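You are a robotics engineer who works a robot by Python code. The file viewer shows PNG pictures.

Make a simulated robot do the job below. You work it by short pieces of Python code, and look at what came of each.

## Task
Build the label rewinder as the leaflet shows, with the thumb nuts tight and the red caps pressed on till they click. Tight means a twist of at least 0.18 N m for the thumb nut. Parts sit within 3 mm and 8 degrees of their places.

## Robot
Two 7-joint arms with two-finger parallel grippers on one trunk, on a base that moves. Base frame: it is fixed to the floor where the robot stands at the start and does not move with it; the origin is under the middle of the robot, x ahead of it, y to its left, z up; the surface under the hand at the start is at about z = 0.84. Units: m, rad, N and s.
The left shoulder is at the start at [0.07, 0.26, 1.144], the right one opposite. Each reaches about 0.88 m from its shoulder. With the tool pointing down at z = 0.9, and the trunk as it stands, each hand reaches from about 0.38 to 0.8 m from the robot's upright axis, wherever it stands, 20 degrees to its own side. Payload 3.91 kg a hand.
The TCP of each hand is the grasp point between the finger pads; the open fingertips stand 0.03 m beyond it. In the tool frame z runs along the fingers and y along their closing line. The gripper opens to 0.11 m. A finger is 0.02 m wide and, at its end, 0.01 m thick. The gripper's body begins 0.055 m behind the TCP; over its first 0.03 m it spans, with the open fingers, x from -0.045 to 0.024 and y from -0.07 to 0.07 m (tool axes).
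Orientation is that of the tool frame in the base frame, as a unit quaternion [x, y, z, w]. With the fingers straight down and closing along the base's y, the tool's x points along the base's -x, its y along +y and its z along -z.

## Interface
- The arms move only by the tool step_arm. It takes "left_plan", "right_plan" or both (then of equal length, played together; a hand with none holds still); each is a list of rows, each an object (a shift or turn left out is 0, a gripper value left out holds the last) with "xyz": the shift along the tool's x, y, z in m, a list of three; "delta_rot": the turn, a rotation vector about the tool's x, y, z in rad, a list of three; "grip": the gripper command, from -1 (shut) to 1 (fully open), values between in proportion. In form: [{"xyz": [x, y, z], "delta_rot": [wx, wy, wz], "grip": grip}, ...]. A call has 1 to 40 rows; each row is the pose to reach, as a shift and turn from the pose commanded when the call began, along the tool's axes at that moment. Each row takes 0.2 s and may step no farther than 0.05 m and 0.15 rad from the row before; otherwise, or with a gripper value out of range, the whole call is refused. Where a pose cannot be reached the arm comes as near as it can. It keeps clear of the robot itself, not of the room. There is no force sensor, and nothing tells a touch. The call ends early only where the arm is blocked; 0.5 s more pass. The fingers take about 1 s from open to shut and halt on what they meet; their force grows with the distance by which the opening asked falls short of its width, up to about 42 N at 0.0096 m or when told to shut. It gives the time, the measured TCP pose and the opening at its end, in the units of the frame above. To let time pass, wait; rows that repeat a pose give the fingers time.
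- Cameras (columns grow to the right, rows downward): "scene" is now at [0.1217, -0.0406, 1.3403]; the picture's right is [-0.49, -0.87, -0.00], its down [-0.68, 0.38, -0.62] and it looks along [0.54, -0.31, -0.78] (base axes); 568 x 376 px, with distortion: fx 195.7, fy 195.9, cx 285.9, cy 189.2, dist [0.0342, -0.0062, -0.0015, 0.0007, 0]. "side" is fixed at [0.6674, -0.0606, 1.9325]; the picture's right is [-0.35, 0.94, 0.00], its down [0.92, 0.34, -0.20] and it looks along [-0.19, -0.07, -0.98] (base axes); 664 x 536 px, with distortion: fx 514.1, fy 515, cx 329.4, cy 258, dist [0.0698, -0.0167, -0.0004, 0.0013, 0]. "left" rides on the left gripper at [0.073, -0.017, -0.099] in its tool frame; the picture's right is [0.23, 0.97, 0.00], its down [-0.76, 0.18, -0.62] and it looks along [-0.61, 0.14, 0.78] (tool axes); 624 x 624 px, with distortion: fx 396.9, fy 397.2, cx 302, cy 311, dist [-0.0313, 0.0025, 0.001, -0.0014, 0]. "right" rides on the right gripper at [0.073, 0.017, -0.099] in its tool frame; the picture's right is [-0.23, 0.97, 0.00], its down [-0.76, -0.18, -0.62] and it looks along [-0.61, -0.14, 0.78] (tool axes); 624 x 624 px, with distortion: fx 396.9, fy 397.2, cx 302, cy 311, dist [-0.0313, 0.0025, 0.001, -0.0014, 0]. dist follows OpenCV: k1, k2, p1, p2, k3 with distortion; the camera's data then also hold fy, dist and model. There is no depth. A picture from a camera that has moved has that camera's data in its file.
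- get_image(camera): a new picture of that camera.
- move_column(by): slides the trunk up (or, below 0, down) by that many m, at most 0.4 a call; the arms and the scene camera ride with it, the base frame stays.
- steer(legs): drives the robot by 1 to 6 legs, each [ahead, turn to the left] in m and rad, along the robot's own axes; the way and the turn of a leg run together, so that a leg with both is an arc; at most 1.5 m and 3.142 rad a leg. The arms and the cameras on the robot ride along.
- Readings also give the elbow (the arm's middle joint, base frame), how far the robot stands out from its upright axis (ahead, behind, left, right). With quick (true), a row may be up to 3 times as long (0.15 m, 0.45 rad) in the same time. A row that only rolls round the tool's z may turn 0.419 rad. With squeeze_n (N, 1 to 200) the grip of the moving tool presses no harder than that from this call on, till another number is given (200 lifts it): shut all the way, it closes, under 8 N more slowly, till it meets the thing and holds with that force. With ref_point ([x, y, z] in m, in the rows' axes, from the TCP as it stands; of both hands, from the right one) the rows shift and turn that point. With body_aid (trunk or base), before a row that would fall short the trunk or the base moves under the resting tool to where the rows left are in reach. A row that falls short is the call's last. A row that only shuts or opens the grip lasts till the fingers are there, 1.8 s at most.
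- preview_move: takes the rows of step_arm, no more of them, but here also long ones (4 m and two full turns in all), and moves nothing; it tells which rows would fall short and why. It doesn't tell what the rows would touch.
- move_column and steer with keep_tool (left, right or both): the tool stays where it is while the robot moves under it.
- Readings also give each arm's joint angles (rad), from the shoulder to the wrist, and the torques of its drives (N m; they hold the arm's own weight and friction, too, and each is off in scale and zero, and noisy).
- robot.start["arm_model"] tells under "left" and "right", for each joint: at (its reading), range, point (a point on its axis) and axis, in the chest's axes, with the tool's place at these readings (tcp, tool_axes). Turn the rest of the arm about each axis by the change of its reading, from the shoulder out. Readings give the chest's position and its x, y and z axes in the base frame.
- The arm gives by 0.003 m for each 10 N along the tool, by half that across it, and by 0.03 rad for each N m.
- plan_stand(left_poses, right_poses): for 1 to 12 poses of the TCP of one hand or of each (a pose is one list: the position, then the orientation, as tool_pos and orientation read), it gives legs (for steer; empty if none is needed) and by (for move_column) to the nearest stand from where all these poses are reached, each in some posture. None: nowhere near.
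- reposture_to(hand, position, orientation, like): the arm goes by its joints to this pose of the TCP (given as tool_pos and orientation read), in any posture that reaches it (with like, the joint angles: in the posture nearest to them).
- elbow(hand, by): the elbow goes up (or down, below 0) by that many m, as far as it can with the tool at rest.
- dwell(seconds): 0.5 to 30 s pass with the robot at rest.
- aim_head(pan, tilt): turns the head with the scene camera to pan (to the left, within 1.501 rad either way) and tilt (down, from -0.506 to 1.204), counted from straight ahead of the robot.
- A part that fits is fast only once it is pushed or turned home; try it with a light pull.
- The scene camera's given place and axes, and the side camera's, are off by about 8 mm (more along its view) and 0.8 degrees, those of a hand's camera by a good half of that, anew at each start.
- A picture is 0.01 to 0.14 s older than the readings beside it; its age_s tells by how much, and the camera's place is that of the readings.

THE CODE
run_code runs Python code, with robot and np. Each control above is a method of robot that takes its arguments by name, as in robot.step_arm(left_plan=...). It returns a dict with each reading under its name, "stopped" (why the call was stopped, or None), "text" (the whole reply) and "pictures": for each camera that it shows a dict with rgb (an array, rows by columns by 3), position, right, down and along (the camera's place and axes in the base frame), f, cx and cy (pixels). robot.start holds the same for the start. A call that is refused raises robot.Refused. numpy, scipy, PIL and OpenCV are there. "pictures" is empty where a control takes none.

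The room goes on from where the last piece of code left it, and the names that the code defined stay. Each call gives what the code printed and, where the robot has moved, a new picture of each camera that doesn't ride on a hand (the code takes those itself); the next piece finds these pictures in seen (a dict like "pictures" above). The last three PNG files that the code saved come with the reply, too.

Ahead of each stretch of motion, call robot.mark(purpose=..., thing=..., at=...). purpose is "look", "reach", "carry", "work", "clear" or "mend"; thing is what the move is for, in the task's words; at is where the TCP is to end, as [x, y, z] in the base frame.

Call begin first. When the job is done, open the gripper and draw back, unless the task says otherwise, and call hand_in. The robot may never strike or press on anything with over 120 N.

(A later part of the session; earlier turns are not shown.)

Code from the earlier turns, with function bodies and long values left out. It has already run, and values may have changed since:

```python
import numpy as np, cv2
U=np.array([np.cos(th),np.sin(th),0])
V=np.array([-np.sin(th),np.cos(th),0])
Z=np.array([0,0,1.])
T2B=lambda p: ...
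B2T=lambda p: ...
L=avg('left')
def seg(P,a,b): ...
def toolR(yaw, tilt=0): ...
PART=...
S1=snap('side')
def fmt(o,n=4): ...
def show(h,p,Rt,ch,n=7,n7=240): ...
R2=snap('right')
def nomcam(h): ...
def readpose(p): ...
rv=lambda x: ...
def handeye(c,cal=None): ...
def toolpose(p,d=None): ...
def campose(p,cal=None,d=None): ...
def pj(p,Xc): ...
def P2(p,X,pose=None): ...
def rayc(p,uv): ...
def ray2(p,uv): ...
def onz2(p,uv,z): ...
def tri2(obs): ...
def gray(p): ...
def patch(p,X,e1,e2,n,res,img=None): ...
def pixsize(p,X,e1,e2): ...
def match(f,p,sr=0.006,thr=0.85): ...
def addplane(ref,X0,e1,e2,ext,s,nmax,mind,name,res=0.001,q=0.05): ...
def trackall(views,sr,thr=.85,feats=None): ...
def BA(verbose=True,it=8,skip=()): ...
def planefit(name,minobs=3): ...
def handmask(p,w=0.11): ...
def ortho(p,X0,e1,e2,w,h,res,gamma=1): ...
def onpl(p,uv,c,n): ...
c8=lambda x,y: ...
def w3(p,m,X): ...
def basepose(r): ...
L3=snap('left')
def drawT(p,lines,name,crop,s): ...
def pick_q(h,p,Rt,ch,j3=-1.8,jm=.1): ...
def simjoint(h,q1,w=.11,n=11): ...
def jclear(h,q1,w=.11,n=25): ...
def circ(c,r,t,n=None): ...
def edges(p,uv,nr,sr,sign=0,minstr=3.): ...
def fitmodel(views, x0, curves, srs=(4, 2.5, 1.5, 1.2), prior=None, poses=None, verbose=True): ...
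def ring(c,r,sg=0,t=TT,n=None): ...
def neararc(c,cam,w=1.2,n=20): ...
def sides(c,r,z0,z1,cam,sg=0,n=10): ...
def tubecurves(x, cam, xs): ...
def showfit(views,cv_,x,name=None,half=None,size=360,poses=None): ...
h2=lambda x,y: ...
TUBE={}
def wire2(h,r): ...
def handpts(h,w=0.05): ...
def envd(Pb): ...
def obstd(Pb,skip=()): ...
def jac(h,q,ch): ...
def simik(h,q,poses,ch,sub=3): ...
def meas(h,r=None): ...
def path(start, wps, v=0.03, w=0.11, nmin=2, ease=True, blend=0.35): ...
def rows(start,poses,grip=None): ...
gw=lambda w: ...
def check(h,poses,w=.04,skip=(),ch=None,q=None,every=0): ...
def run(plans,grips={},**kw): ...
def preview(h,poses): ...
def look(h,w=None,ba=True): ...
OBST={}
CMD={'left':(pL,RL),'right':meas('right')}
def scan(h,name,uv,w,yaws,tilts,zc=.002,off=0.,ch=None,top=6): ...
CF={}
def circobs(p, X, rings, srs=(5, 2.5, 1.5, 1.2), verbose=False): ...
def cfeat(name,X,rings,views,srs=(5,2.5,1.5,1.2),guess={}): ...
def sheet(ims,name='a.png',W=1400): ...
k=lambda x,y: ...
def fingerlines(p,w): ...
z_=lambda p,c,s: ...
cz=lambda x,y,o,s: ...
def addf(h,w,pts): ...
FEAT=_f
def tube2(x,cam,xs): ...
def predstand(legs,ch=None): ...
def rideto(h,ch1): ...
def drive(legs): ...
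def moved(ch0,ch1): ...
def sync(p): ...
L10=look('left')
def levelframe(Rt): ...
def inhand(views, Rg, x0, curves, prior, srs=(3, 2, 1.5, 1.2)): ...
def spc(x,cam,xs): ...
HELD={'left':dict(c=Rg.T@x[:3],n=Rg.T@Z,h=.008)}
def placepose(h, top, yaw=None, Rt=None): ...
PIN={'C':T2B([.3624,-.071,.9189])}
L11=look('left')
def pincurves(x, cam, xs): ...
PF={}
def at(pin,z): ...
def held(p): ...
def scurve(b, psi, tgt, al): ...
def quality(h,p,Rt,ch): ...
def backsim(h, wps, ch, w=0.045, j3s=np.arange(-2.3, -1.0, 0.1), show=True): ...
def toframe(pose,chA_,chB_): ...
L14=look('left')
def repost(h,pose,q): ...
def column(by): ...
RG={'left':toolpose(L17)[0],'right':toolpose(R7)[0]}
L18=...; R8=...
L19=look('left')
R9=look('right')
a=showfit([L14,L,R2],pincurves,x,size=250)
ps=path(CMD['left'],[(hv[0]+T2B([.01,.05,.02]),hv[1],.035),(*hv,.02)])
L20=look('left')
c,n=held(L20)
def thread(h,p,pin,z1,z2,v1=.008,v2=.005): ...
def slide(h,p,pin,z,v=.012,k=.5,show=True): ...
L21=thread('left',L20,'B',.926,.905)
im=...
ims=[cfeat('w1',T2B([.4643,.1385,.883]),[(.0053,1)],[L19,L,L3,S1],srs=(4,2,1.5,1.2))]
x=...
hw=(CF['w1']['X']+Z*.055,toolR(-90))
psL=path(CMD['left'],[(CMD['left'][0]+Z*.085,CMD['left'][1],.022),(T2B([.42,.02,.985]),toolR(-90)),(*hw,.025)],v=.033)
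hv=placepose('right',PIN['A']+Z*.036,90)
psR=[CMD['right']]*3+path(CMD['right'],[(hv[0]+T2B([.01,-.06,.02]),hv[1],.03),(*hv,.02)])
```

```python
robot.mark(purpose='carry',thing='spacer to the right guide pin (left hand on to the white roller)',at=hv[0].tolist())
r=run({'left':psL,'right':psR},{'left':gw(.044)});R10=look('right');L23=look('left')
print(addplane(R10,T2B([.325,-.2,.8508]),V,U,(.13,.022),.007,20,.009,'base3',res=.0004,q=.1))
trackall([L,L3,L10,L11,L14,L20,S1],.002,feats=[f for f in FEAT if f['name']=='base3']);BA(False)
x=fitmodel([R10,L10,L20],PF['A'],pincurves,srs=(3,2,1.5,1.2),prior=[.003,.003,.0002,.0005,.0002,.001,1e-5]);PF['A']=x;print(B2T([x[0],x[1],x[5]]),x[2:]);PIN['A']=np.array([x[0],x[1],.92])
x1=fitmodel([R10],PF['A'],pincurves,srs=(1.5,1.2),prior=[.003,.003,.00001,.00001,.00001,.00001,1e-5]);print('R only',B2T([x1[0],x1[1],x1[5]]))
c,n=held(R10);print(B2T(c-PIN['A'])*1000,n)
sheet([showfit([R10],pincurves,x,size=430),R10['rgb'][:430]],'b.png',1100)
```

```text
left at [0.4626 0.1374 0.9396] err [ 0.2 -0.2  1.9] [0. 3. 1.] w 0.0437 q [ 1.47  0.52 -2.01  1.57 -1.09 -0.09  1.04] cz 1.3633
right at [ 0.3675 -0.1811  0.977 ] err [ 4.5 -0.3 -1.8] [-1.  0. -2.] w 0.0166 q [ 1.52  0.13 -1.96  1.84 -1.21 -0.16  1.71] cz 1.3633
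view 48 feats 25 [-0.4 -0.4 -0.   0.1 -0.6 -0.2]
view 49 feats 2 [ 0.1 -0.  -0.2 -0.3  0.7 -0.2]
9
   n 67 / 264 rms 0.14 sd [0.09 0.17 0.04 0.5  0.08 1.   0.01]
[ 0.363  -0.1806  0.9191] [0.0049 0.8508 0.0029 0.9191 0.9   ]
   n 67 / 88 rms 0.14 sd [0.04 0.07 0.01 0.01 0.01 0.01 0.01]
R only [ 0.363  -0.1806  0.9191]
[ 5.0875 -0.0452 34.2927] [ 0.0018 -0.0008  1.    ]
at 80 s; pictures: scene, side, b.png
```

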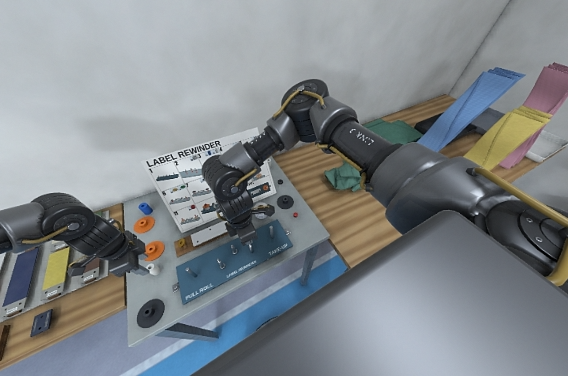

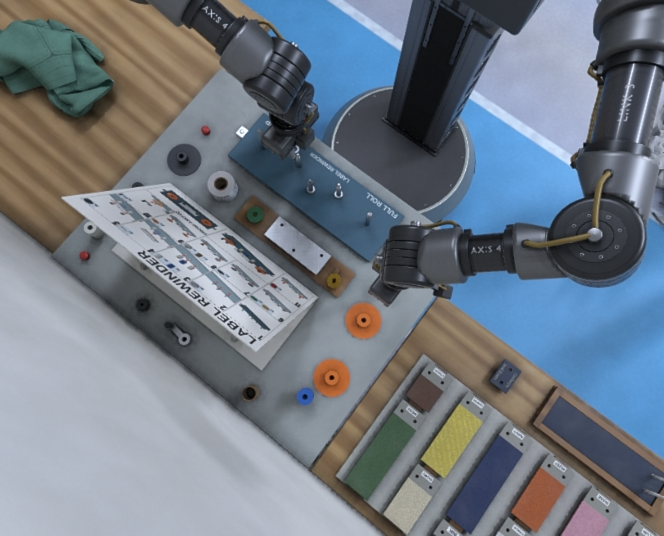

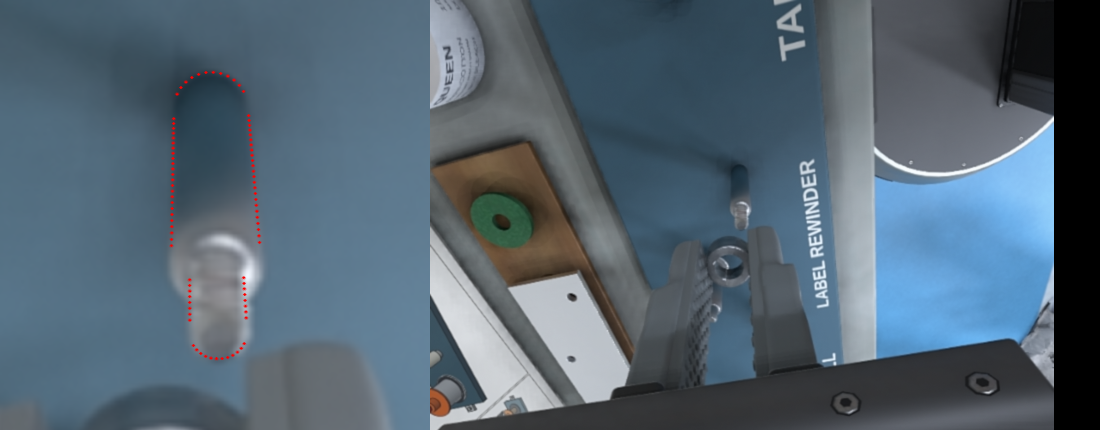

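```python
R11=thread('right',R10,'A',.934,.905)
x,im=inhand([R11],RG['right'],[*(RG['right']@HELD['right']['c']),.009,.0054,.0073],spc,[.001,.001,.0005,.00005,.00005,.0001]);print(RG['right'].T@x[:3])
ims=[im,z_(R11,(240,170,380,310),4)]
ims.append(cfeat('w1',None,[(.0053,1)],[L23]));BA(False)
x=fitmodel([L23,L19],[*CF['w1']['X'],.012,.0053,.839],tube2,srs=(4,2,1.5,1.2));print(B2T(x[:3]),x[3:]);TUBE['w1']=x
ims.append(showfit([L23],tube2,x,size=300));sheet(ims)
```

```text
right at [ 0.3619 -0.1813  0.9293] err [-1.3 -0.7  1.5] [-1.  0.  3.] w 0.0166 q [ 1.42  0.11 -2.    1.76 -1.16 -0.23  1.65] cz 1.3633
view 50 feats 29 [-0.2 -0.1 -0.6  0.7 -0.1 -0.4]
off target mm [-0.73 -0.21  0.91] axis [2. 0.] [22.42, -1.03, 8.0, 2.41, 0.45, 0.48, -0.03]
   n 66 / 88 rms 0.19 sd [0.13 0.2  0.39 0.04 0.03 0.09]
[0.0002 0.0003 0.0226]
w1 49 [0.4625 0.1378 0.8828] [0.0053] | 
   n 207 / 216 rms 0.13 sd [0.02 0.08 0.19 0.02 0.02 0.3 ]
[0.4624 0.1373 0.8821] [0.0131 0.0053 0.8392]
at 83 s; pictures: scene, side, a.png
```

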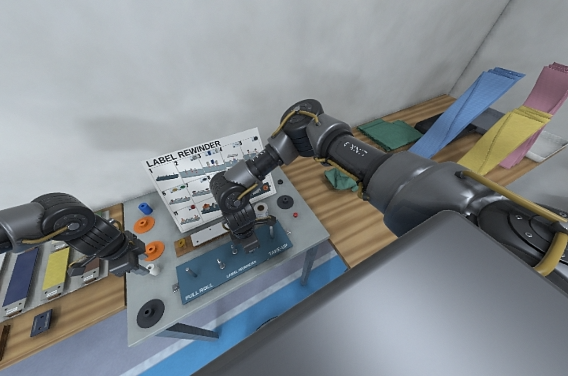

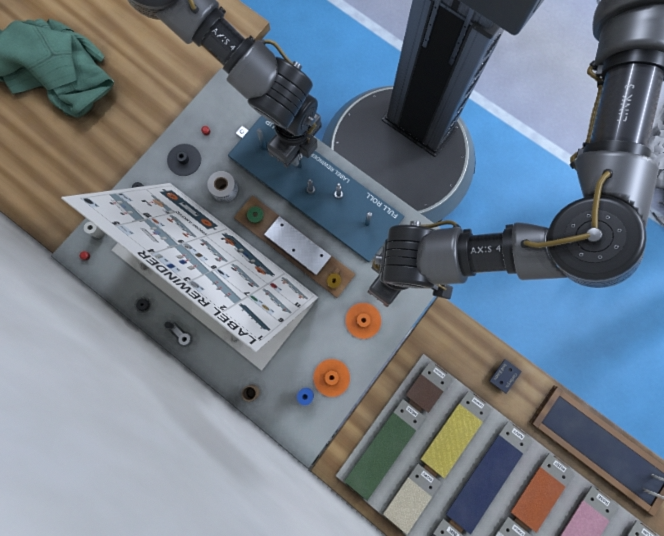

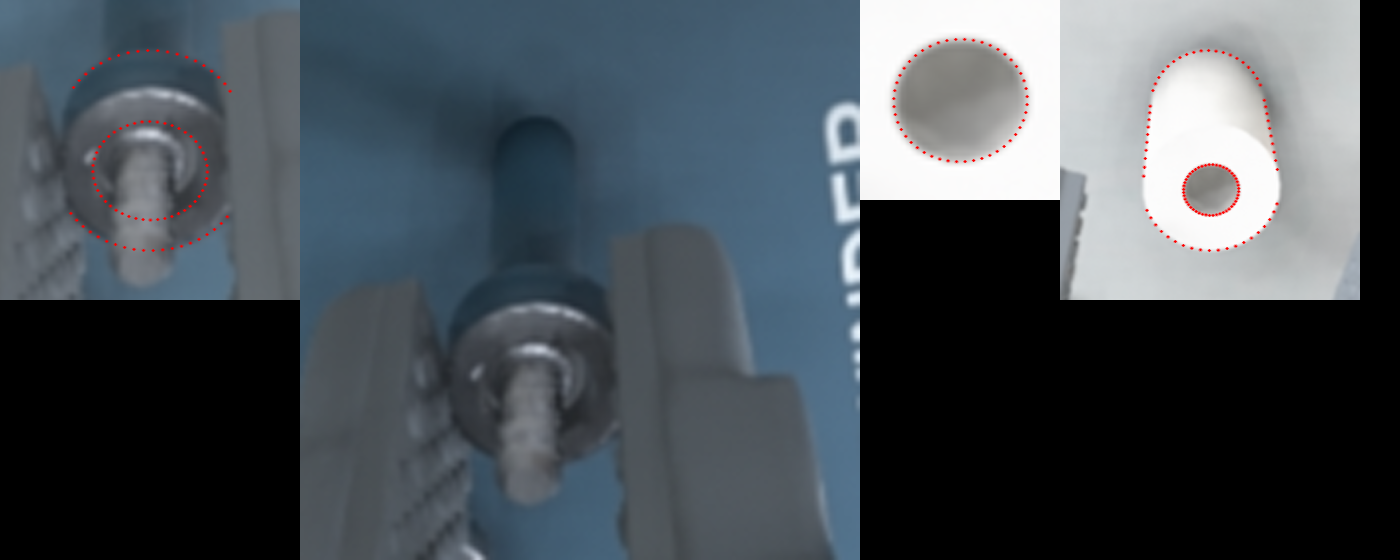

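```python
sync(L23);gL=(np.array([*TUBE['w1'][:2],.884]),toolR(-90))
c,n=held(R11);eR=(CMD['right'][0]+np.array([0,0,.8594-c[2]])-(c-at('A',c[2]))*.4,CMD['right'][1])
psL=path(CMD['left'],[(*gL,.014)]);psR=path(CMD['right'],[(*eR,.012)]);check('left',psL,.044,skip=['w1'])
r=run({'left':psL,'right':psR});R12=look('right');L24=look('left',ba=False)
c,n=held(R12);print((B2T(c-at('A',.859))*1000).round(2))
uv,x,fn=circobs(L24,CF['w1']['X'],CF['w1']['rings']);Rt,t=toolpose(L24);print('w1 in tool',(np.array([x[0],x[1],.8823])-t)@Rt,x[2:])
if abs(c[2]-.8594)<.0015:
    r=run({'left':[CMD['left']],'right':[CMD['right']]},{'left':-1,'right':gw(.044)});RG['left']=Rt
    L25=look('left',ba=False)
    sheet([z_(R12,(200,160,420,340),3),z_(L25,(200,160,420,380),3)],W=1320)
```

```text
left 6 rows; ikerr 0.0 jm 0.39(j5) hand [339. 118. 184.] arm [330. 182. 229. 416.  69. 170.] {'or2': 18, 'd1': 51} low 0.8540 q [ 1.37  0.48 -2.04  1.45 -1.   -0.11  0.97]
left at [0.4614 0.1371 0.8821] err [-1.  -0.2 -1.9] [ 3.  2. -4.] w 0.0437 q [ 1.37  0.48 -2.02  1.45 -1.01 -0.11  0.97] cz 1.3593
right at [ 0.3615 -0.1812  0.8827] err [-1.9 -0.7  1.4] [-1.  0.  3.] w 0.0166 q [ 1.35  0.09 -2.06  1.66 -1.09 -0.27  1.57] cz 1.3593
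view 51 feats 19 [ 0.  -0.1  1.   0.4 -0.3 -0.5]
[-0.86 -0.27  0.58]
w1 in tool [ 0.0005 -0.0005  0.0004] [0.0053]
left at [0.4612 0.1365 0.8819] err [-1.2 -0.8 -2.1] [ 3.  2. -4.] w 0.0247 q [ 1.37  0.48 -2.02  1.45 -1.01 -0.11  0.97] cz 1.3592
right at [ 0.3616 -0.1792  0.8816] err [-1.8  1.2  0.3] [-1.  0.  3.] w 0.0434 q [ 1.34  0.09 -2.06  1.66 -1.09 -0.27  1.57] cz 1.3592
at 85 s; pictures: scene, side, a.png
```

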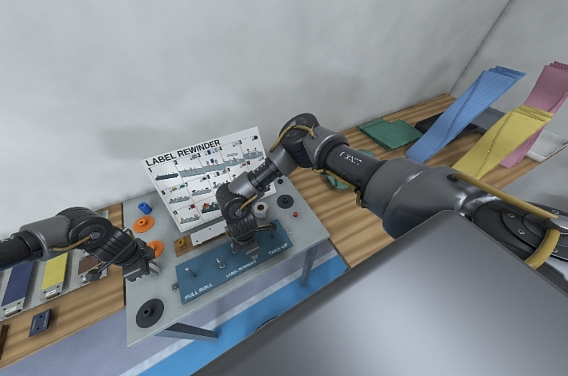

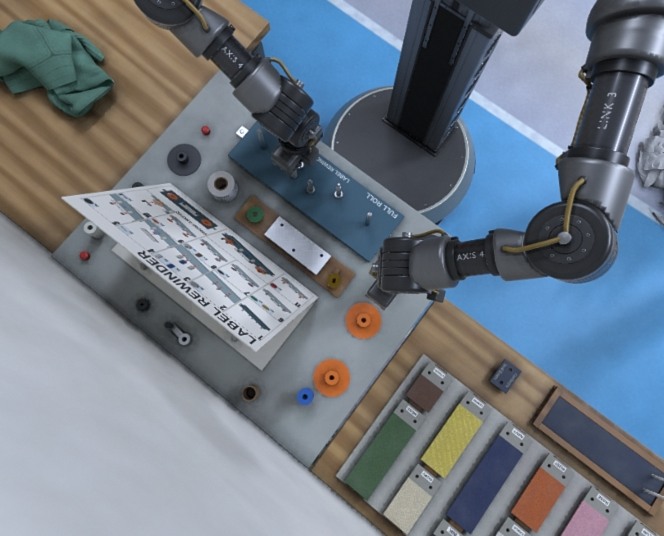

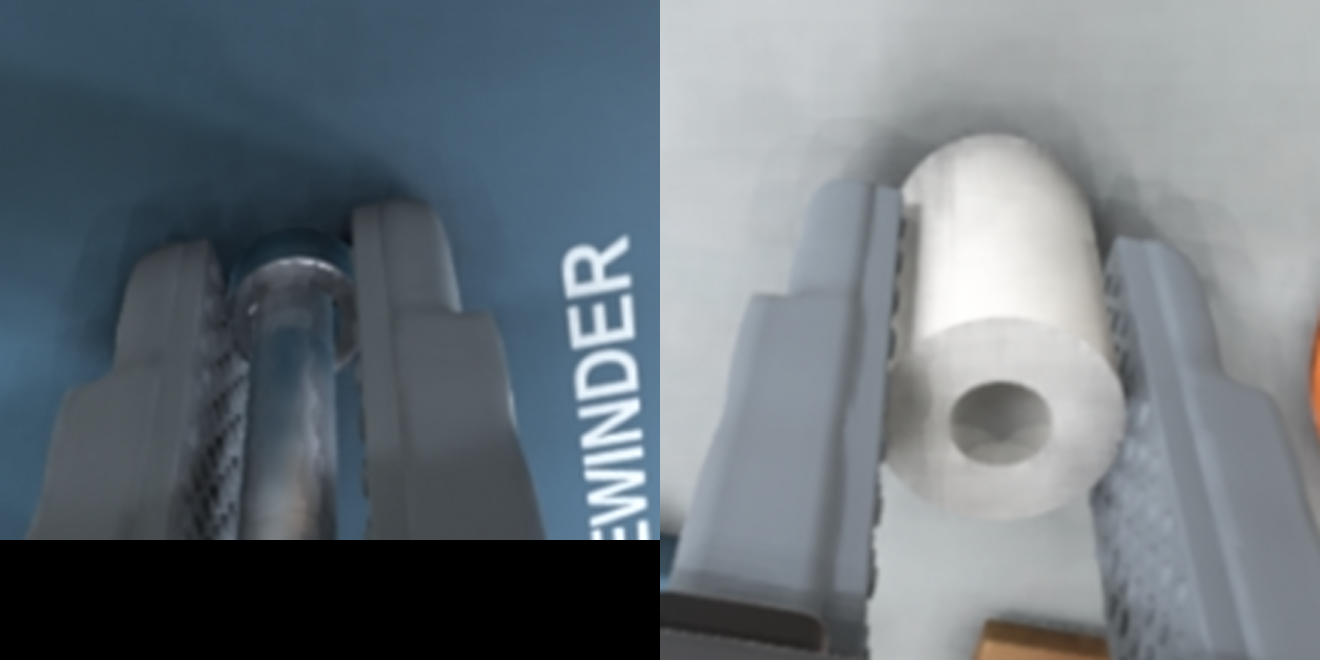

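```python
def rollc(x,cam,xs):
    c=x[:3];return [ring(c,x[3],0,neararc(xs,cam,.9)+np.pi),ring(c,x[4],1),ring(c-Z*x[5],x[3],0,neararc(xs,cam,.9))]
x,im=inhand([L25],RG['left'],[*(RG['left']@np.array([.0005,0,.0004])),.013,.0053,.043],rollc,[.001,.001,.0005,.0001,.0001,.001]);print(RG['left'].T@x[:3],x[3:])
HELD['left']=dict(c=RG['left'].T@x[:3],n=RG['left'].T@Z,h=.043);OBST.pop('w1')
sync(L24)
hv=placepose('left',at('C',.975),-90)
psL=path(CMD['left'],[(CMD['left'][0]+T2B([0,-.01,.07]),CMD['left'][1],.02),(T2B([.40,.03,.995]),toolR(-90),.028),(hv[0]+T2B([.003,.015,.015]),hv[1],.025),(*hv,.012)]);check('left',psL,.026,skip=['pinC'])
psR=path(CMD['right'],[(CMD['right'][0]+Z*.095,CMD['right'][1],.025),(T2B([.42,-.3,.995]),toolR(90)),(T2B([.53,-.48,.975]),toolR(90))],v=.035);check('right',psR,.044,skip=['pinA'])
print(min(np.linalg.norm(a[0]-b[0]) for a,b in zip(psL,psR)))
robot.mark(purpose='carry',thing='white roller to the left guide pin',at=hv[0].tolist())
r=run({'left':psL,'right':psR});L26=look('left');R13=look('right')
x,im=inhand([L26],RG['left'],x,rollc,[.001,.001,.0005,.0001,.0001,.001]);print(RG['left'].T@x[:3],x[3:]);HELD['left']['c']=RG['left'].T@x[:3]
c,n=held(L26);print(B2T(c-at('C',.975))*1000,n);sheet([im,L26['rgb'][:430]],W=1000)
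```

```text
n 77 / 88 rms 0.13 sd [0.02 0.29 0.39 0.06 0.03 0.27]
[0.0009 0.0002 0.0003] [0.013  0.0054 0.044 ]
left 16 rows; ikerr 0.1 jm 0.18(j5) hand [339. 125. 185.] arm [330. 184. 231. 341.  75. 140.] {'or2': 27, 'pinL': 31} low 0.8601 q [ 1.48  0.09 -1.89  1.81 -1.28 -0.16  1.7 ]
right 16 rows; ikerr 0.1 jm 0.26(j5) hand [271.  94. 135.] arm [274. 169. 209. 303.  76. 136.] {'pinR': 17, 'pinB': 38} low 0.8608 q [ 1.6   0.62 -2.13  1.32 -1.05  0.15  0.75]
0.3210497657767823
left at [ 0.362  -0.0713  0.9778] err [-0.6  0.2  2.5] [-4. -2.  1.] w 0.0247 q [ 1.5   0.08 -1.94  1.81 -1.22 -0.15  1.7 ] cz 1.3647
right at [ 0.5282 -0.4807  0.975 ] err [-1.8 -0.7  0. ] [-3.  0.  4.] w 0.0436 q [ 1.58  0.63 -2.1   1.31 -1.06  0.13  0.74] cz 1.3647
view 54 feats 24 [ 0.   0.3  1.7  0.1 -0.4 -0.4]
view 55 feats 1 [ 0.   0.   0.1 -0.2  0.1  0. ]
   n 86 / 88 rms 0.10 sd [0.02 0.29 0.39 0.06 0.03 0.24]
[0.0009 0.0002 0.0002] [0.013  0.0054 0.0442]
[ 0.0292 -0.3774  1.8565] [-0.0018  0.002   1.    ]
at 88 s; pictures: scene, side, a.png
```

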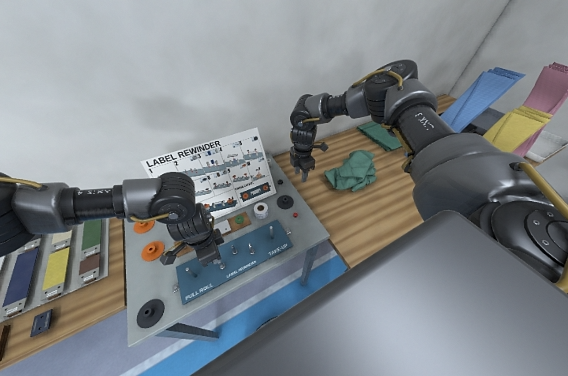

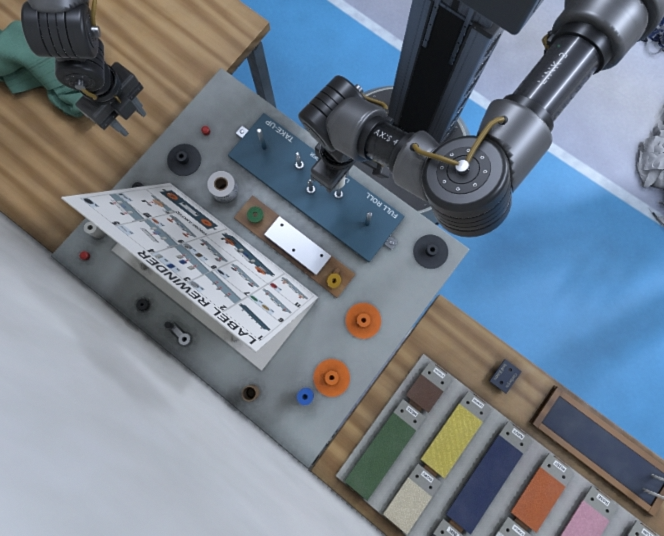

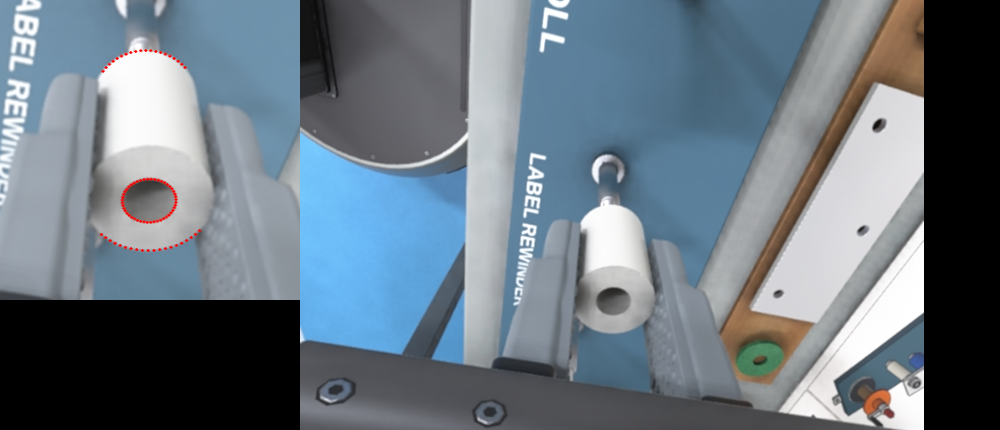

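```python
def seat(h,p,pin,z1,z2,z3,curves,xfit,prior,tol=.0018):
    q=thread(h,p,pin,z1,z2);c,n=held(q)
    x,im=inhand([q],RG[h],xfit,curves,prior);slip=np.linalg.norm(RG[h].T@x[:3]-HELD[h]['c']);print('slip mm %.1f'%(slip*1000))
    if c[2]-z2>tol or slip>.001: print('NOT FREE');sheet([im,q['rgb'][:430]],W=1000);return q,False
    q=slide(h,q,pin,z3);c,n=held(q)
    x,im=inhand([q],RG[h],xfit,curves,prior);slip=np.linalg.norm(RG[h].T@x[:3]-HELD[h]['c']);print('slip mm %.1f'%(slip*1000))
    sheet([im,q['rgb'][:430]],W=1000);return q,(c[2]-z3<tol and slip<.0015)
L27,ok=seat('left',L26,'C',.967,.942,.9033,rollc,x,[.001,.001,.0005,.0001,.0001,.0001]);print(ok)
```

```text
left at [ 0.3627 -0.0721  0.9407] err [ 0.  -0.6 -1.5] [ 7.  1. -1.] w 0.0247 q [ 1.46  0.06 -2.    1.75 -1.16 -0.18  1.66] cz 1.3589
view 56 feats 22 [0.1 0.  0.9 0.3 0.2 0.5]
off target mm [ 0.43  0.39 -1.28] axis [ 7. -0.] [19.74, -0.77, 6.4, 1.98, 0.08, -0.16, 0.03]
   n 88 / 88 rms 0.10 sd [0.02 0.19 0.27 0.05 0.02 0.09]
slip mm 0.1
left at [ 0.3628 -0.0719  0.9025] err [ 0.4 -0.2 -2.3] [ 7.  1. -1.] w 0.0247 q [ 1.38  0.05 -2.03  1.66 -1.12 -0.22  1.59] cz 1.3589
view 57 feats 18 [ 0.1  0.4  0.1 -0.2 -0.2  0. ]
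off target mm [ 0.11 -0.57 -0.56] [20.62, -1.21, 6.7, 2.74, 0.14, -0.2, 0.18]
   n 79 / 88 rms 0.15 sd [0.02 0.2  0.28 0.06 0.02 0.09]
slip mm 0.2
True
at 92 s; pictures: scene, side, a.png
```

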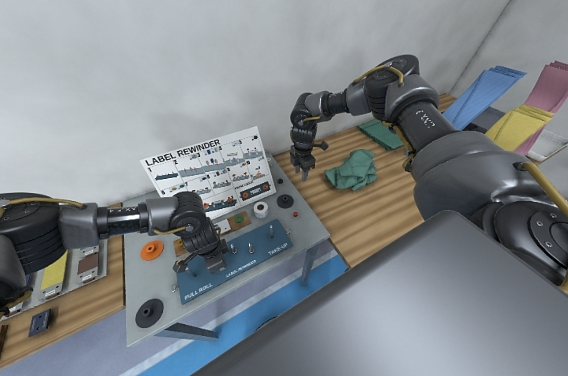

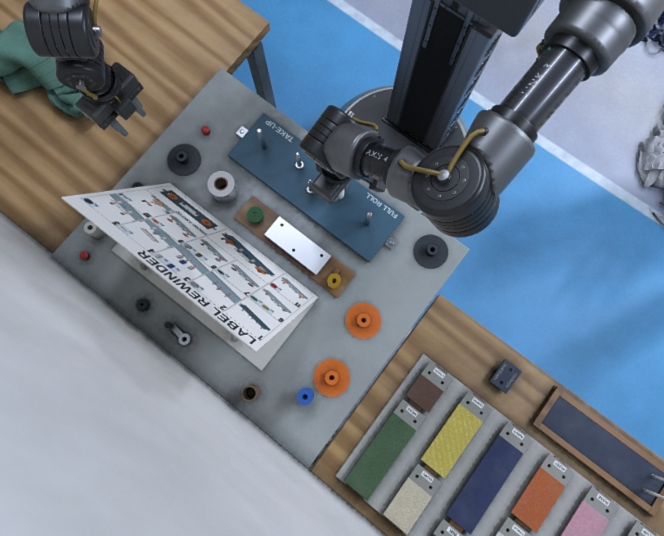

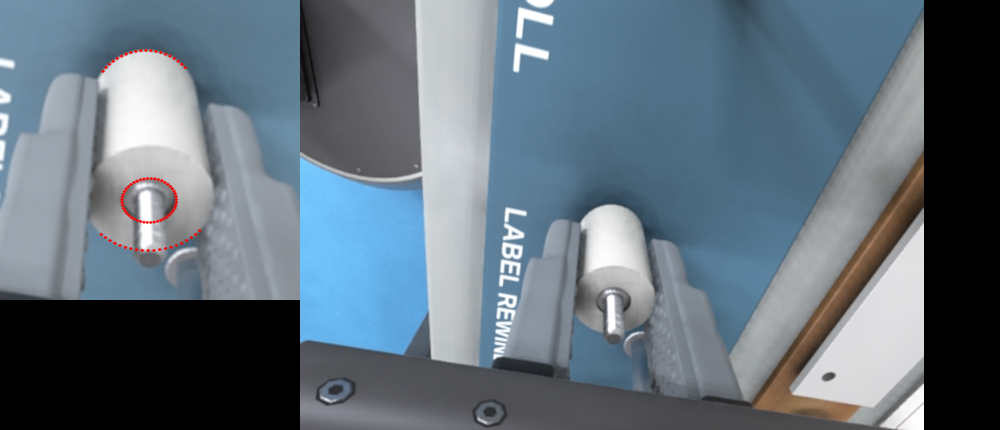

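```python
robot.mark(purpose='clear',thing='white roller on the left guide pin',at=T2B([.53,.139,.96]).tolist())
r=run({'left':[CMD['left']]},{'left':gw(.05)})
psL=path(CMD['left'],[(CMD['left'][0]+Z*.07,CMD['left'][1],.022),(T2B([.42,.03,.985]),toolR(-90)),(T2B([.525,.139,.955]),toolR(-90))],v=.035);QL=check('left',psL,.05,skip=['pinC'])
for n in ('blue','w2','nut2','nut1','crank','core','or1','or2'):
    PART[n]=tuple(B2T(CF[n]['X'])[:2]);OBST[n]=(*PART[n],*OBST[n][2:])
OBST['or1']=(*PART['or1'],.038,.844);OBST['or1h']=(*PART['or1'],.013,.857);OBST['or2']=(*PART['or2'],.038,.844);OBST['or2h']=(*PART['or2'],.013,.857)
for n in 'ABCL':OBST['pin'+n]=(*B2T(PIN[n])[:2],.005,PIN[n][2])
OBST['rolC']=(*B2T(PIN['C'])[:2],.013,.903)
r=run({'left':psL});L28=look('left')
for fw in (.2,.22):
  ch1=predstand([[fw,0]]);print(fw,[B2T(rideto(h,ch1)[0]) for h in CMD])
  check('left',path(rideto('left',ch1),[(T2B([*PART['blue'],.935]),toolR(-90)),(T2B([*PART['blue'],.884]),toolR(-90))],v=.02),.05,ch=ch1,skip=['blue'])
  for yw in (90,75):check('right',path(rideto('right',ch1),[(T2B([*PART['w2'],.935]),toolR(yw)),(T2B([*PART['w2'],.884]),toolR(yw))],v=.02),.044,ch=ch1,skip=['w2'])
```

```text
left at [ 0.363  -0.0722  0.9024] err [ 0.6 -0.5 -2.4] [ 7.  1. -1.] w 0.0495 q [ 1.38  0.05 -2.03  1.66 -1.12 -0.22  1.59] cz 1.359
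left 13 rows; ikerr 0.0 jm 0.26(j5) hand [276. 100. 156.] arm [280. 167. 217. 327.  98. 135.] {'pinL': 23, 'pinB': 36} low 0.8833 q [ 1.55  0.41 -2.09  1.31 -1.05  0.11  0.93]
left at [0.5244 0.1378 0.9535] err [-0.6 -1.2 -1.5] [ 1. -2.  3.] w 0.0495 q [ 1.54  0.4  -2.11  1.31 -1.03  0.11  0.93] cz 1.3607
view 58 feats 0 [0. 0. 0. 0. 0. 0.]
0.2 [array([0.725 , 0.1418, 0.955 ]), array([ 0.73  , -0.4772,  0.975 ])]
left 6 rows; ikerr 0.1 jm 0.40(j3) hand [ 59.  62. 138.] arm [ 61.  51. 136. 214.  69. 155.] {'or1': 10, 'or1h': 15} low 0.8540 q [ 1.4   0.29 -2.16  1.03 -0.93  0.16  0.83]
right 8 rows; ikerr 0.1 jm 0.40(j3) hand [52. 23. 85.] arm [ 54.   8.  93. 195.  69. 166.] {'red2': 14, 'nut2': 79} low 0.8540 q [ 1.4   0.42 -2.16  1.02 -0.92  0.18  0.73]
right 8 rows; ikerr 0.1 jm 0.43(j5) hand [48. 22. 84.] arm [ 55.   9.  94. 194.  69. 166.] {'red2': 17, 'nut2': 78} low 0.8540 q [ 1.38  0.43 -2.11  1.01 -0.95  0.16  0.96]
0.22 [array([0.745 , 0.1421, 0.9549]), array([ 0.75  , -0.4769,  0.9749])]
left 6 rows; ikerr 0.0 jm 0.42(j3) hand [ 57.  67. 138.] arm [ 61.  55. 140. 199.  69. 160.] {'or1': 10, 'or1h': 15} low 0.8540 q [ 1.41  0.34 -2.14  1.16 -0.93  0.1   0.88]
right 8 rows; ikerr 0.0 jm 0.42(j3) hand [52. 24. 85.] arm [ 54.  13.  99. 199.  69. 171.] {'red2': 14, 'nut2': 79} low 0.8540 q [ 1.41  0.47 -2.15  1.15 -0.92  0.11  0.78]
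right 8 rows; ikerr 0.1 jm 0.43(j5) hand [48. 23. 84.] arm [ 54.  14. 100. 198.  69. 171.] {'red2': 17, 'nut2': 78} low 0.8540 q [ 1.39  0.48 -2.1   1.14 -0.95  0.09  1.01]
at 96 s; pictures: scene, side
```

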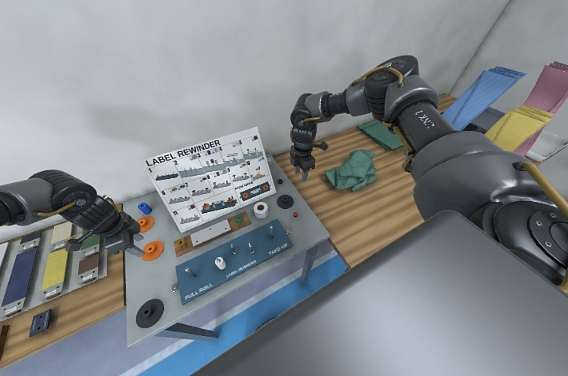

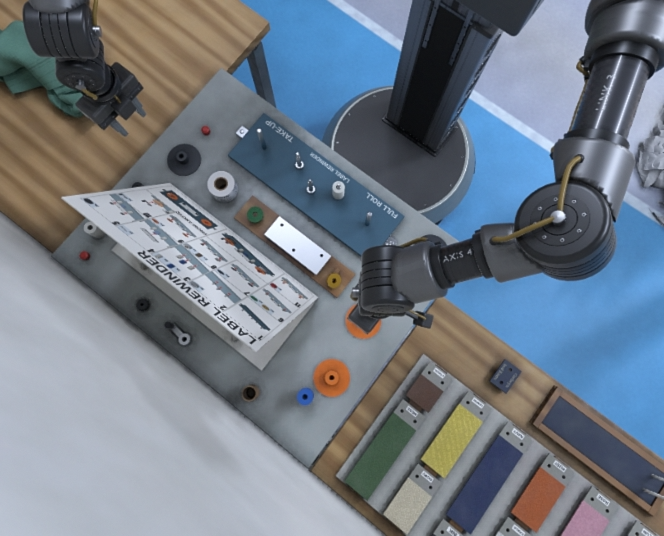

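```python
robot.mark(purpose='reach',thing='blue roller and second white roller',at=CF['blue']['X'].tolist())
drive([[.225,0]]);L29=look('left',ba=False);R14=look('right',ba=False)
ims=[cfeat('blue',None,[(.0053,1)],[L29]),cfeat('w2',None,[(.0053,1)],[R14]),cfeat('or1',None,[(.0053,1)],[L29]),cfeat('nut2',None,[(.003,1)],[R14])];BA(2)
print(B2T(CF['blue']['X']),B2T(CF['w2']['X']))
sheet(ims+[L29['rgb'][:430],R14['rgb'][:430]])
```

```text
None [ 0.1608 -0.1184] 0.9 {'left': array([ 2. , -0.2, -0.9]), 'right': array([-1.3, -1.9,  1.5])}
blue 59 [0.7434 0.1397 0.8827] [0.0053] | 
w2 60 [ 0.7503 -0.4324  0.8833] [0.0052] | 
or1 59 [0.6827 0.1596 0.856 ] [0.0053] | 
nut2 60 [ 0.6234 -0.4322  0.8513] [0.003] | 
left [ 8.2 -0.3  5.2 -1.4 -2.8  0.6] +- [0.6 0.6 0.5 0.2 0.2 0.3]
right [ 8.7  0.7 -5.   3.1  2.1 -5.1] +- [0.7 0.7 0.6 0.3 0.3 0.4]
scene [ 6.3  0.7 -4.2 -0.5  2.7 -2.9] +- [0.7 0.7 0.5 0.6 0.6 0.4]
side [-3.6 -6.5 -2.6 -1.5  1.9 -7.6] +- [0.7 0.7 0.5 0.8 0.8 0.5]
59 left 2 med 0.05 bad 0 [ 0.   0.1  0.  -0.5 -0.1  0.2]
60 right 2 med 0.06 bad 0 [ 0.   0.1  0.1 -0.5  0.   0.2]
[0.7431 0.1389 0.8818] [ 0.7499 -0.4322  0.883 ]
at 98 s; pictures: scene, side, a.png
```

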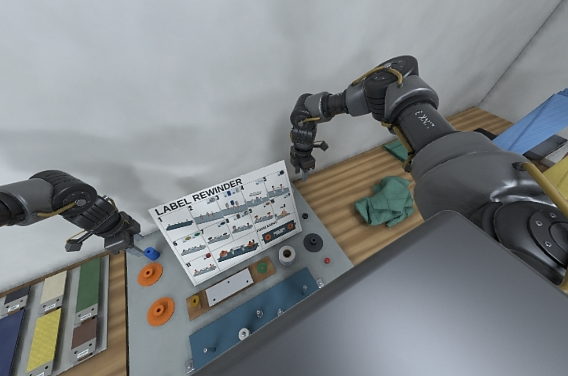

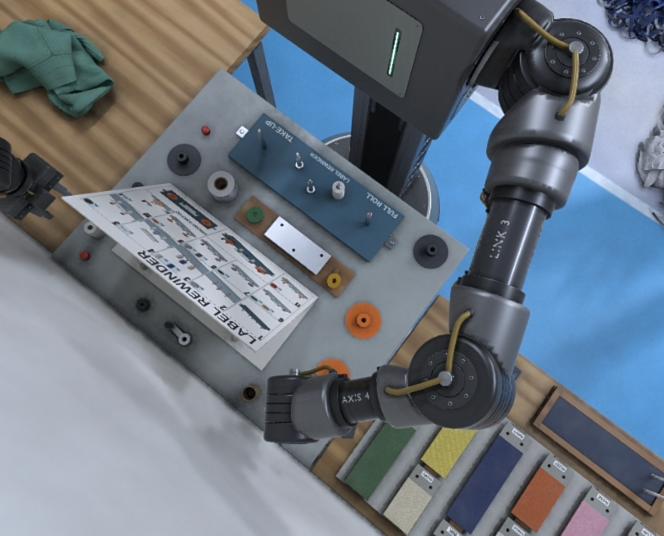

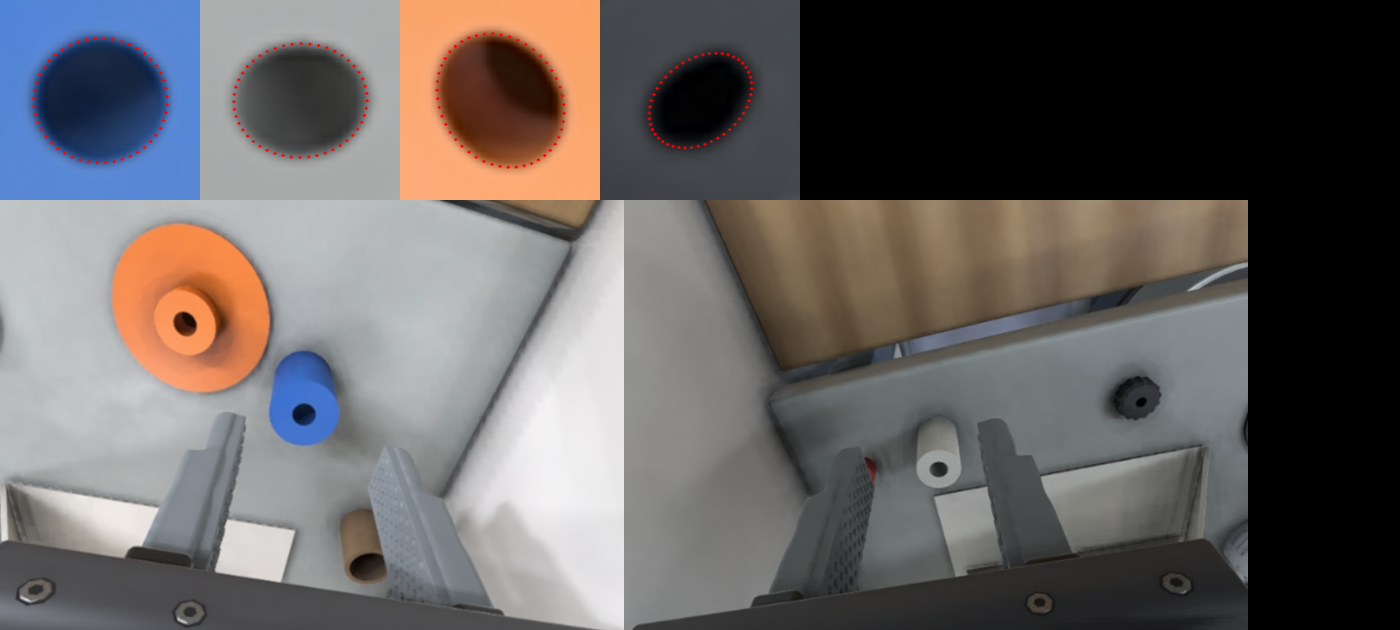

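```python
sync(L29);sync(R14)
gL=(np.array([*CF['blue']['X'][:2],.8845]),toolR(-90));gR=(np.array([*CF['w2']['X'][:2],.8845]),toolR(85))
psL=path(CMD['left'],[(gL[0]+Z*.04,gL[1],.015),(*gL,.012)]);psR=path(CMD['right'],[(gR[0]+Z*.043,gR[1],.02),(*gR,.012)])
check('left',psL,.05,skip=['blue']);check('right',psR,.044,skip=['w2'])
r=run({'left':psL,'right':psR});L30=look('left',ba=False);R15=look('right',ba=False);ok=True
for p,n in ((L30,'blue'),(R15,'w2')):
    uv,x,fn=circobs(p,CF[n]['X'],CF[n]['rings']);Rt,t=toolpose(p);e=(np.array([x[0],x[1],.8828])-t)@Rt;print(n,'in tool',e,x[2:]);RG[p['cam']]=Rt;HELD[p['cam']]=dict(c=e*[1,0,1],n=Rt.T@Z);ok&=np.abs(e[:2]).max()<.0035
if ok:r=run({'left':[CMD['left']],'right':[CMD['right']]},{'left':-1,'right':-1})
```

```text
left 8 rows; ikerr 0.0 jm 0.42(j3) hand [ 57.  68. 138.] arm [ 61.  55. 140. 200.  70. 159.] {'or1': 10, 'or1h': 15} low 0.8545 q [ 1.41  0.33 -2.15  1.15 -0.93  0.1   0.88]
right 9 rows; ikerr 0.1 jm 0.43(j3) hand [50. 26. 84.] arm [ 54.  13.  99. 199.  70. 171.] {'red2': 14, 'nut2': 79} low 0.8545 q [ 1.4   0.47 -2.13  1.14 -0.93  0.11  0.85]
left at [0.7448 0.1392 0.8829] err [ 1.7  0.3 -1.6] [0. 0. 1.] w 0.0495 q [ 1.4   0.34 -2.13  1.14 -0.94  0.09  0.87] cz 1.3607
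right at [ 0.7514 -0.4326  0.8842] err [ 1.4 -0.3 -0.3] [-2.  3.  3.] w 0.0436 q [ 1.39  0.48 -2.11  1.13 -0.95  0.1   0.84] cz 1.3607
blue in tool [ 0.0001 -0.0019 -0.0004] [0.0054]
w2 in tool [0.0004 0.0019 0.0006] [0.0054]
left at [0.7442 0.138  0.8838] err [ 1.  -1.  -0.7] [ 1. -2.  1.] w 0.0298 q [ 1.4   0.34 -2.13  1.15 -0.94  0.09  0.87] cz 1.3608
right at [ 0.7517 -0.4329  0.8846] err [ 1.8 -0.7  0.1] [-2. -1.  2.] w 0.025 q [ 1.39  0.48 -2.1   1.14 -0.94  0.1   0.84] cz 1.3608
at 101 s; pictures: scene, side
```

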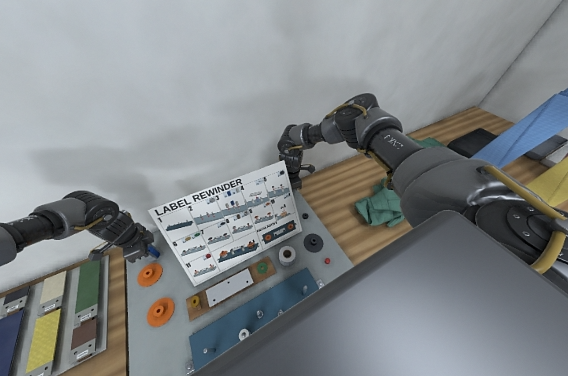

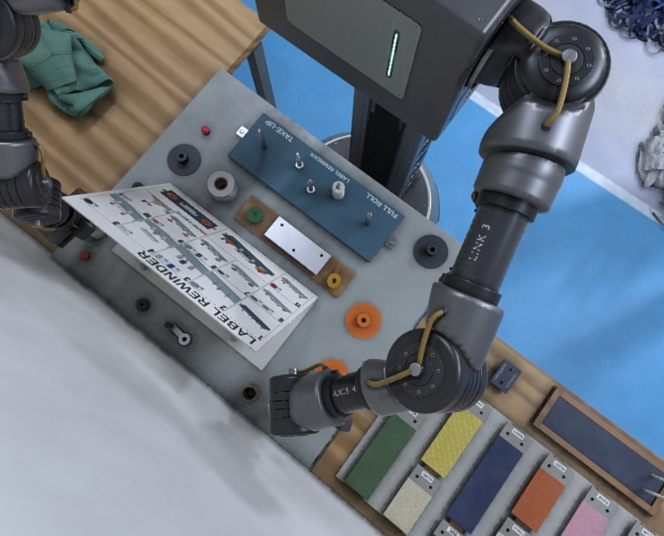

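```python
robot.mark(purpose='carry',thing='blue roller to the middle guide pin',at=at('B',.965).tolist())
OBST.pop('blue');OBST.pop('w2')
psL=path(CMD['left'],[(CMD['left'][0]+Z*.03,CMD['left'][1],.015),(T2B([.735,.135,.985]),toolR(-90))],v=.025)
psR=path(CMD['right'],[(CMD['right'][0]+T2B([0,-.004,.03]),CMD['right'][1],.015),(T2B([.735,-.475,.99]),toolR(90))],v=.025)
check('left',psL,.032);check('right',psR,.026)
r=run({'left':psL,'right':psR});drive([[-.225,0]])
L31=look('left');R16=look('right');XF={};ims=[]
for h,p,R_ in (('left',L31,.016),('right',R16,.013)):
    XF[h],im=inhand([p],RG[h],[*(RG[h]@HELD[h]['c']),R_,.0054,.044],rollc,[.001,.001,.0005,.0003,.0001,.0003]);HELD[h]['c']=RG[h].T@XF[h][:3];print(HELD[h]['c'],XF[h][3:]);ims.append(im)
sync(L31);sync(R16)
hv=placepose('left',at('B',.968),-90)
psL=path(CMD['left'],[(hv[0]+T2B([.035,.05,.022]),hv[1],.035),(*hv,.018)]);check('left',psL,.032,skip=['pinB'])
r=run({'left':psL});L32=look('left');c,n=held(L32);print(B2T(c-at('B',.968))*1000,n)
sheet(ims+[L32['rgb'][:430]])
```

```text
left 7 rows; ikerr 0.1 jm 0.37(j5) hand [ 58.  54. 136.] arm [ 61.  55. 142. 198.  75. 161.] {'or1': 16, 'or1h': 24} low 0.8601 q [ 1.6   0.43 -2.06  1.43 -1.1   0.09  0.99]
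right 8 rows; ikerr 0.1 jm 0.38(j5) hand [50. 31. 85.] arm [ 54.  18. 102. 203.  75. 172.] {'red2': 23, 'nut2': 90} low 0.8597 q [ 1.62  0.67 -2.1   1.43 -1.09  0.11  0.8 ]
left at [0.7369 0.136  0.9832] err [ 1.9  1.  -1.8] [0. 0. 1.] w 0.0298 q [ 1.6   0.43 -2.07  1.42 -1.09  0.1   0.99] cz 1.3588
right at [ 0.738  -0.4764  0.9896] err [ 3.  -1.4 -0.4] [ 1. -2.  1.] w 0.025 q [ 1.63  0.67 -2.1   1.42 -1.08  0.12  0.79] cz 1.3588
None [-0.0598 -0.121 ] 0.7 {'left': array([ 2. , -0.1, -2.4]), 'right': array([ 2.7, -2.8, -1.2])}
view 63 feats 2 [-0.1  0.1  0.  -0.1 -0.1  0.2]
view 64 feats 0 [0. 0. 0. 0. 0. 0.]
   n 88 / 88 rms 0.20 sd [0.02 0.29 0.38 0.08 0.03 0.2 ]
[ 0.0007  0.0002 -0.0001] [0.0158 0.0053 0.044 ]
   n 82 / 88 rms 0.09 sd [0.18 0.24 0.4  0.08 0.03 0.22]
[0.0002 0.0002 0.0005] [0.0129 0.0053 0.0441]
left 13 rows; ikerr 0.1 jm 0.26(j5) hand [292. 106. 134.] arm [296. 183. 213. 336. 153. 128.] {'pinC': 37, 'pinA': 43} low 0.9379 q [ 1.5  -0.07 -1.94  1.56 -1.2  -0.07  1.62]
left at [ 0.3892 -0.1272  0.9678] err [-1.5 -0.8 -0.1] [1. 0. 3.] w 0.0298 q [ 1.5  -0.06 -1.93  1.57 -1.21 -0.07  1.62] cz 1.3567
view 65 feats 37 [ 0.2 -0.6 -1.1  0.   0.1 -0. ]
[-1.6712 -0.4247  0.0621] [ 0.0008 -0.0016  1.    ]
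at 108 s; pictures: scene, side, a.png
```

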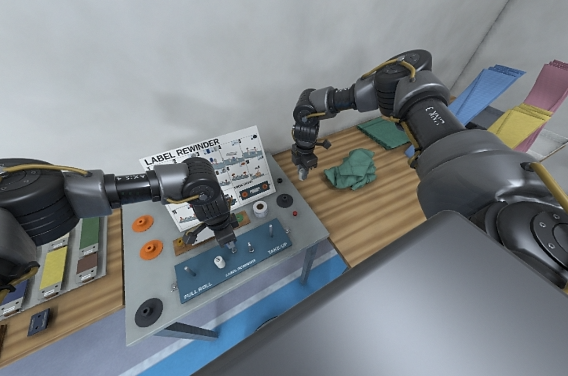

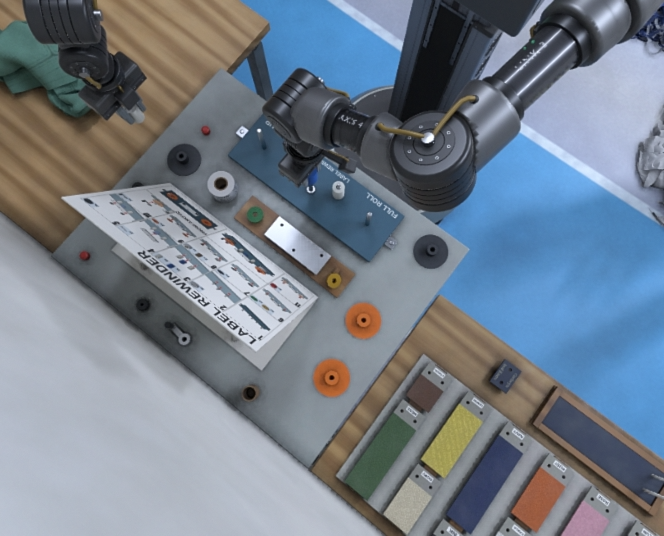

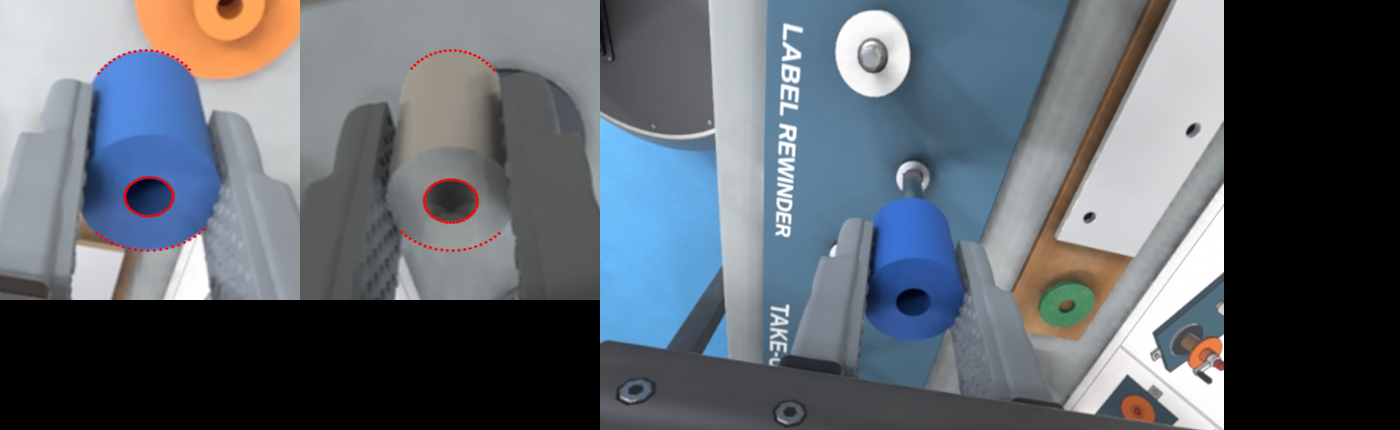

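```python
L33,ok=seat('left',L32,'B',.959,.942,.9035,rollc,XF['left'],[.001,.001,.0005,.0001,.0001,.0001]);print(ok)
```

```text
left at [ 0.3917 -0.1265  0.9428] err [ 1.  -0.1  0.9] [ 6.  1. -1.] w 0.0298 q [ 1.45 -0.07 -1.96  1.51 -1.18 -0.09  1.57] cz 1.3567
view 66 feats 35 [-0.1 -0.2 -0.3  0.1  0.   0.3]
off target mm [0.7  0.17 1.11] axis [ 2. -2.] [21.84, -0.14, 7.15, 1.57, 0.02, -0.4, 0.14]
   n 88 / 88 rms 0.14 sd [0.02 0.19 0.27 0.06 0.02 0.09]
slip mm 0.2
left at [ 0.3907 -0.1271  0.9037] err [ 0.4 -0.7  1.4] [ 1.  0. -1.] w 0.0298 q [ 1.38 -0.09 -2.02  1.42 -1.12 -0.13  1.51] cz 1.3591
view 67 feats 24 [ 0.2 -0.3  0.   0.4  0.4 -0.4]
off target mm [ 0.31  0.56 -0.03] [21.3, -1.28, 6.22, 1.54, 0.15, -0.29, 0.08]
   n 72 / 88 rms 0.20 sd [0.03 0.2  0.29 0.07 0.04 0.1 ]
slip mm 0.3
True
at 111 s; pictures: scene, side, a.png
```

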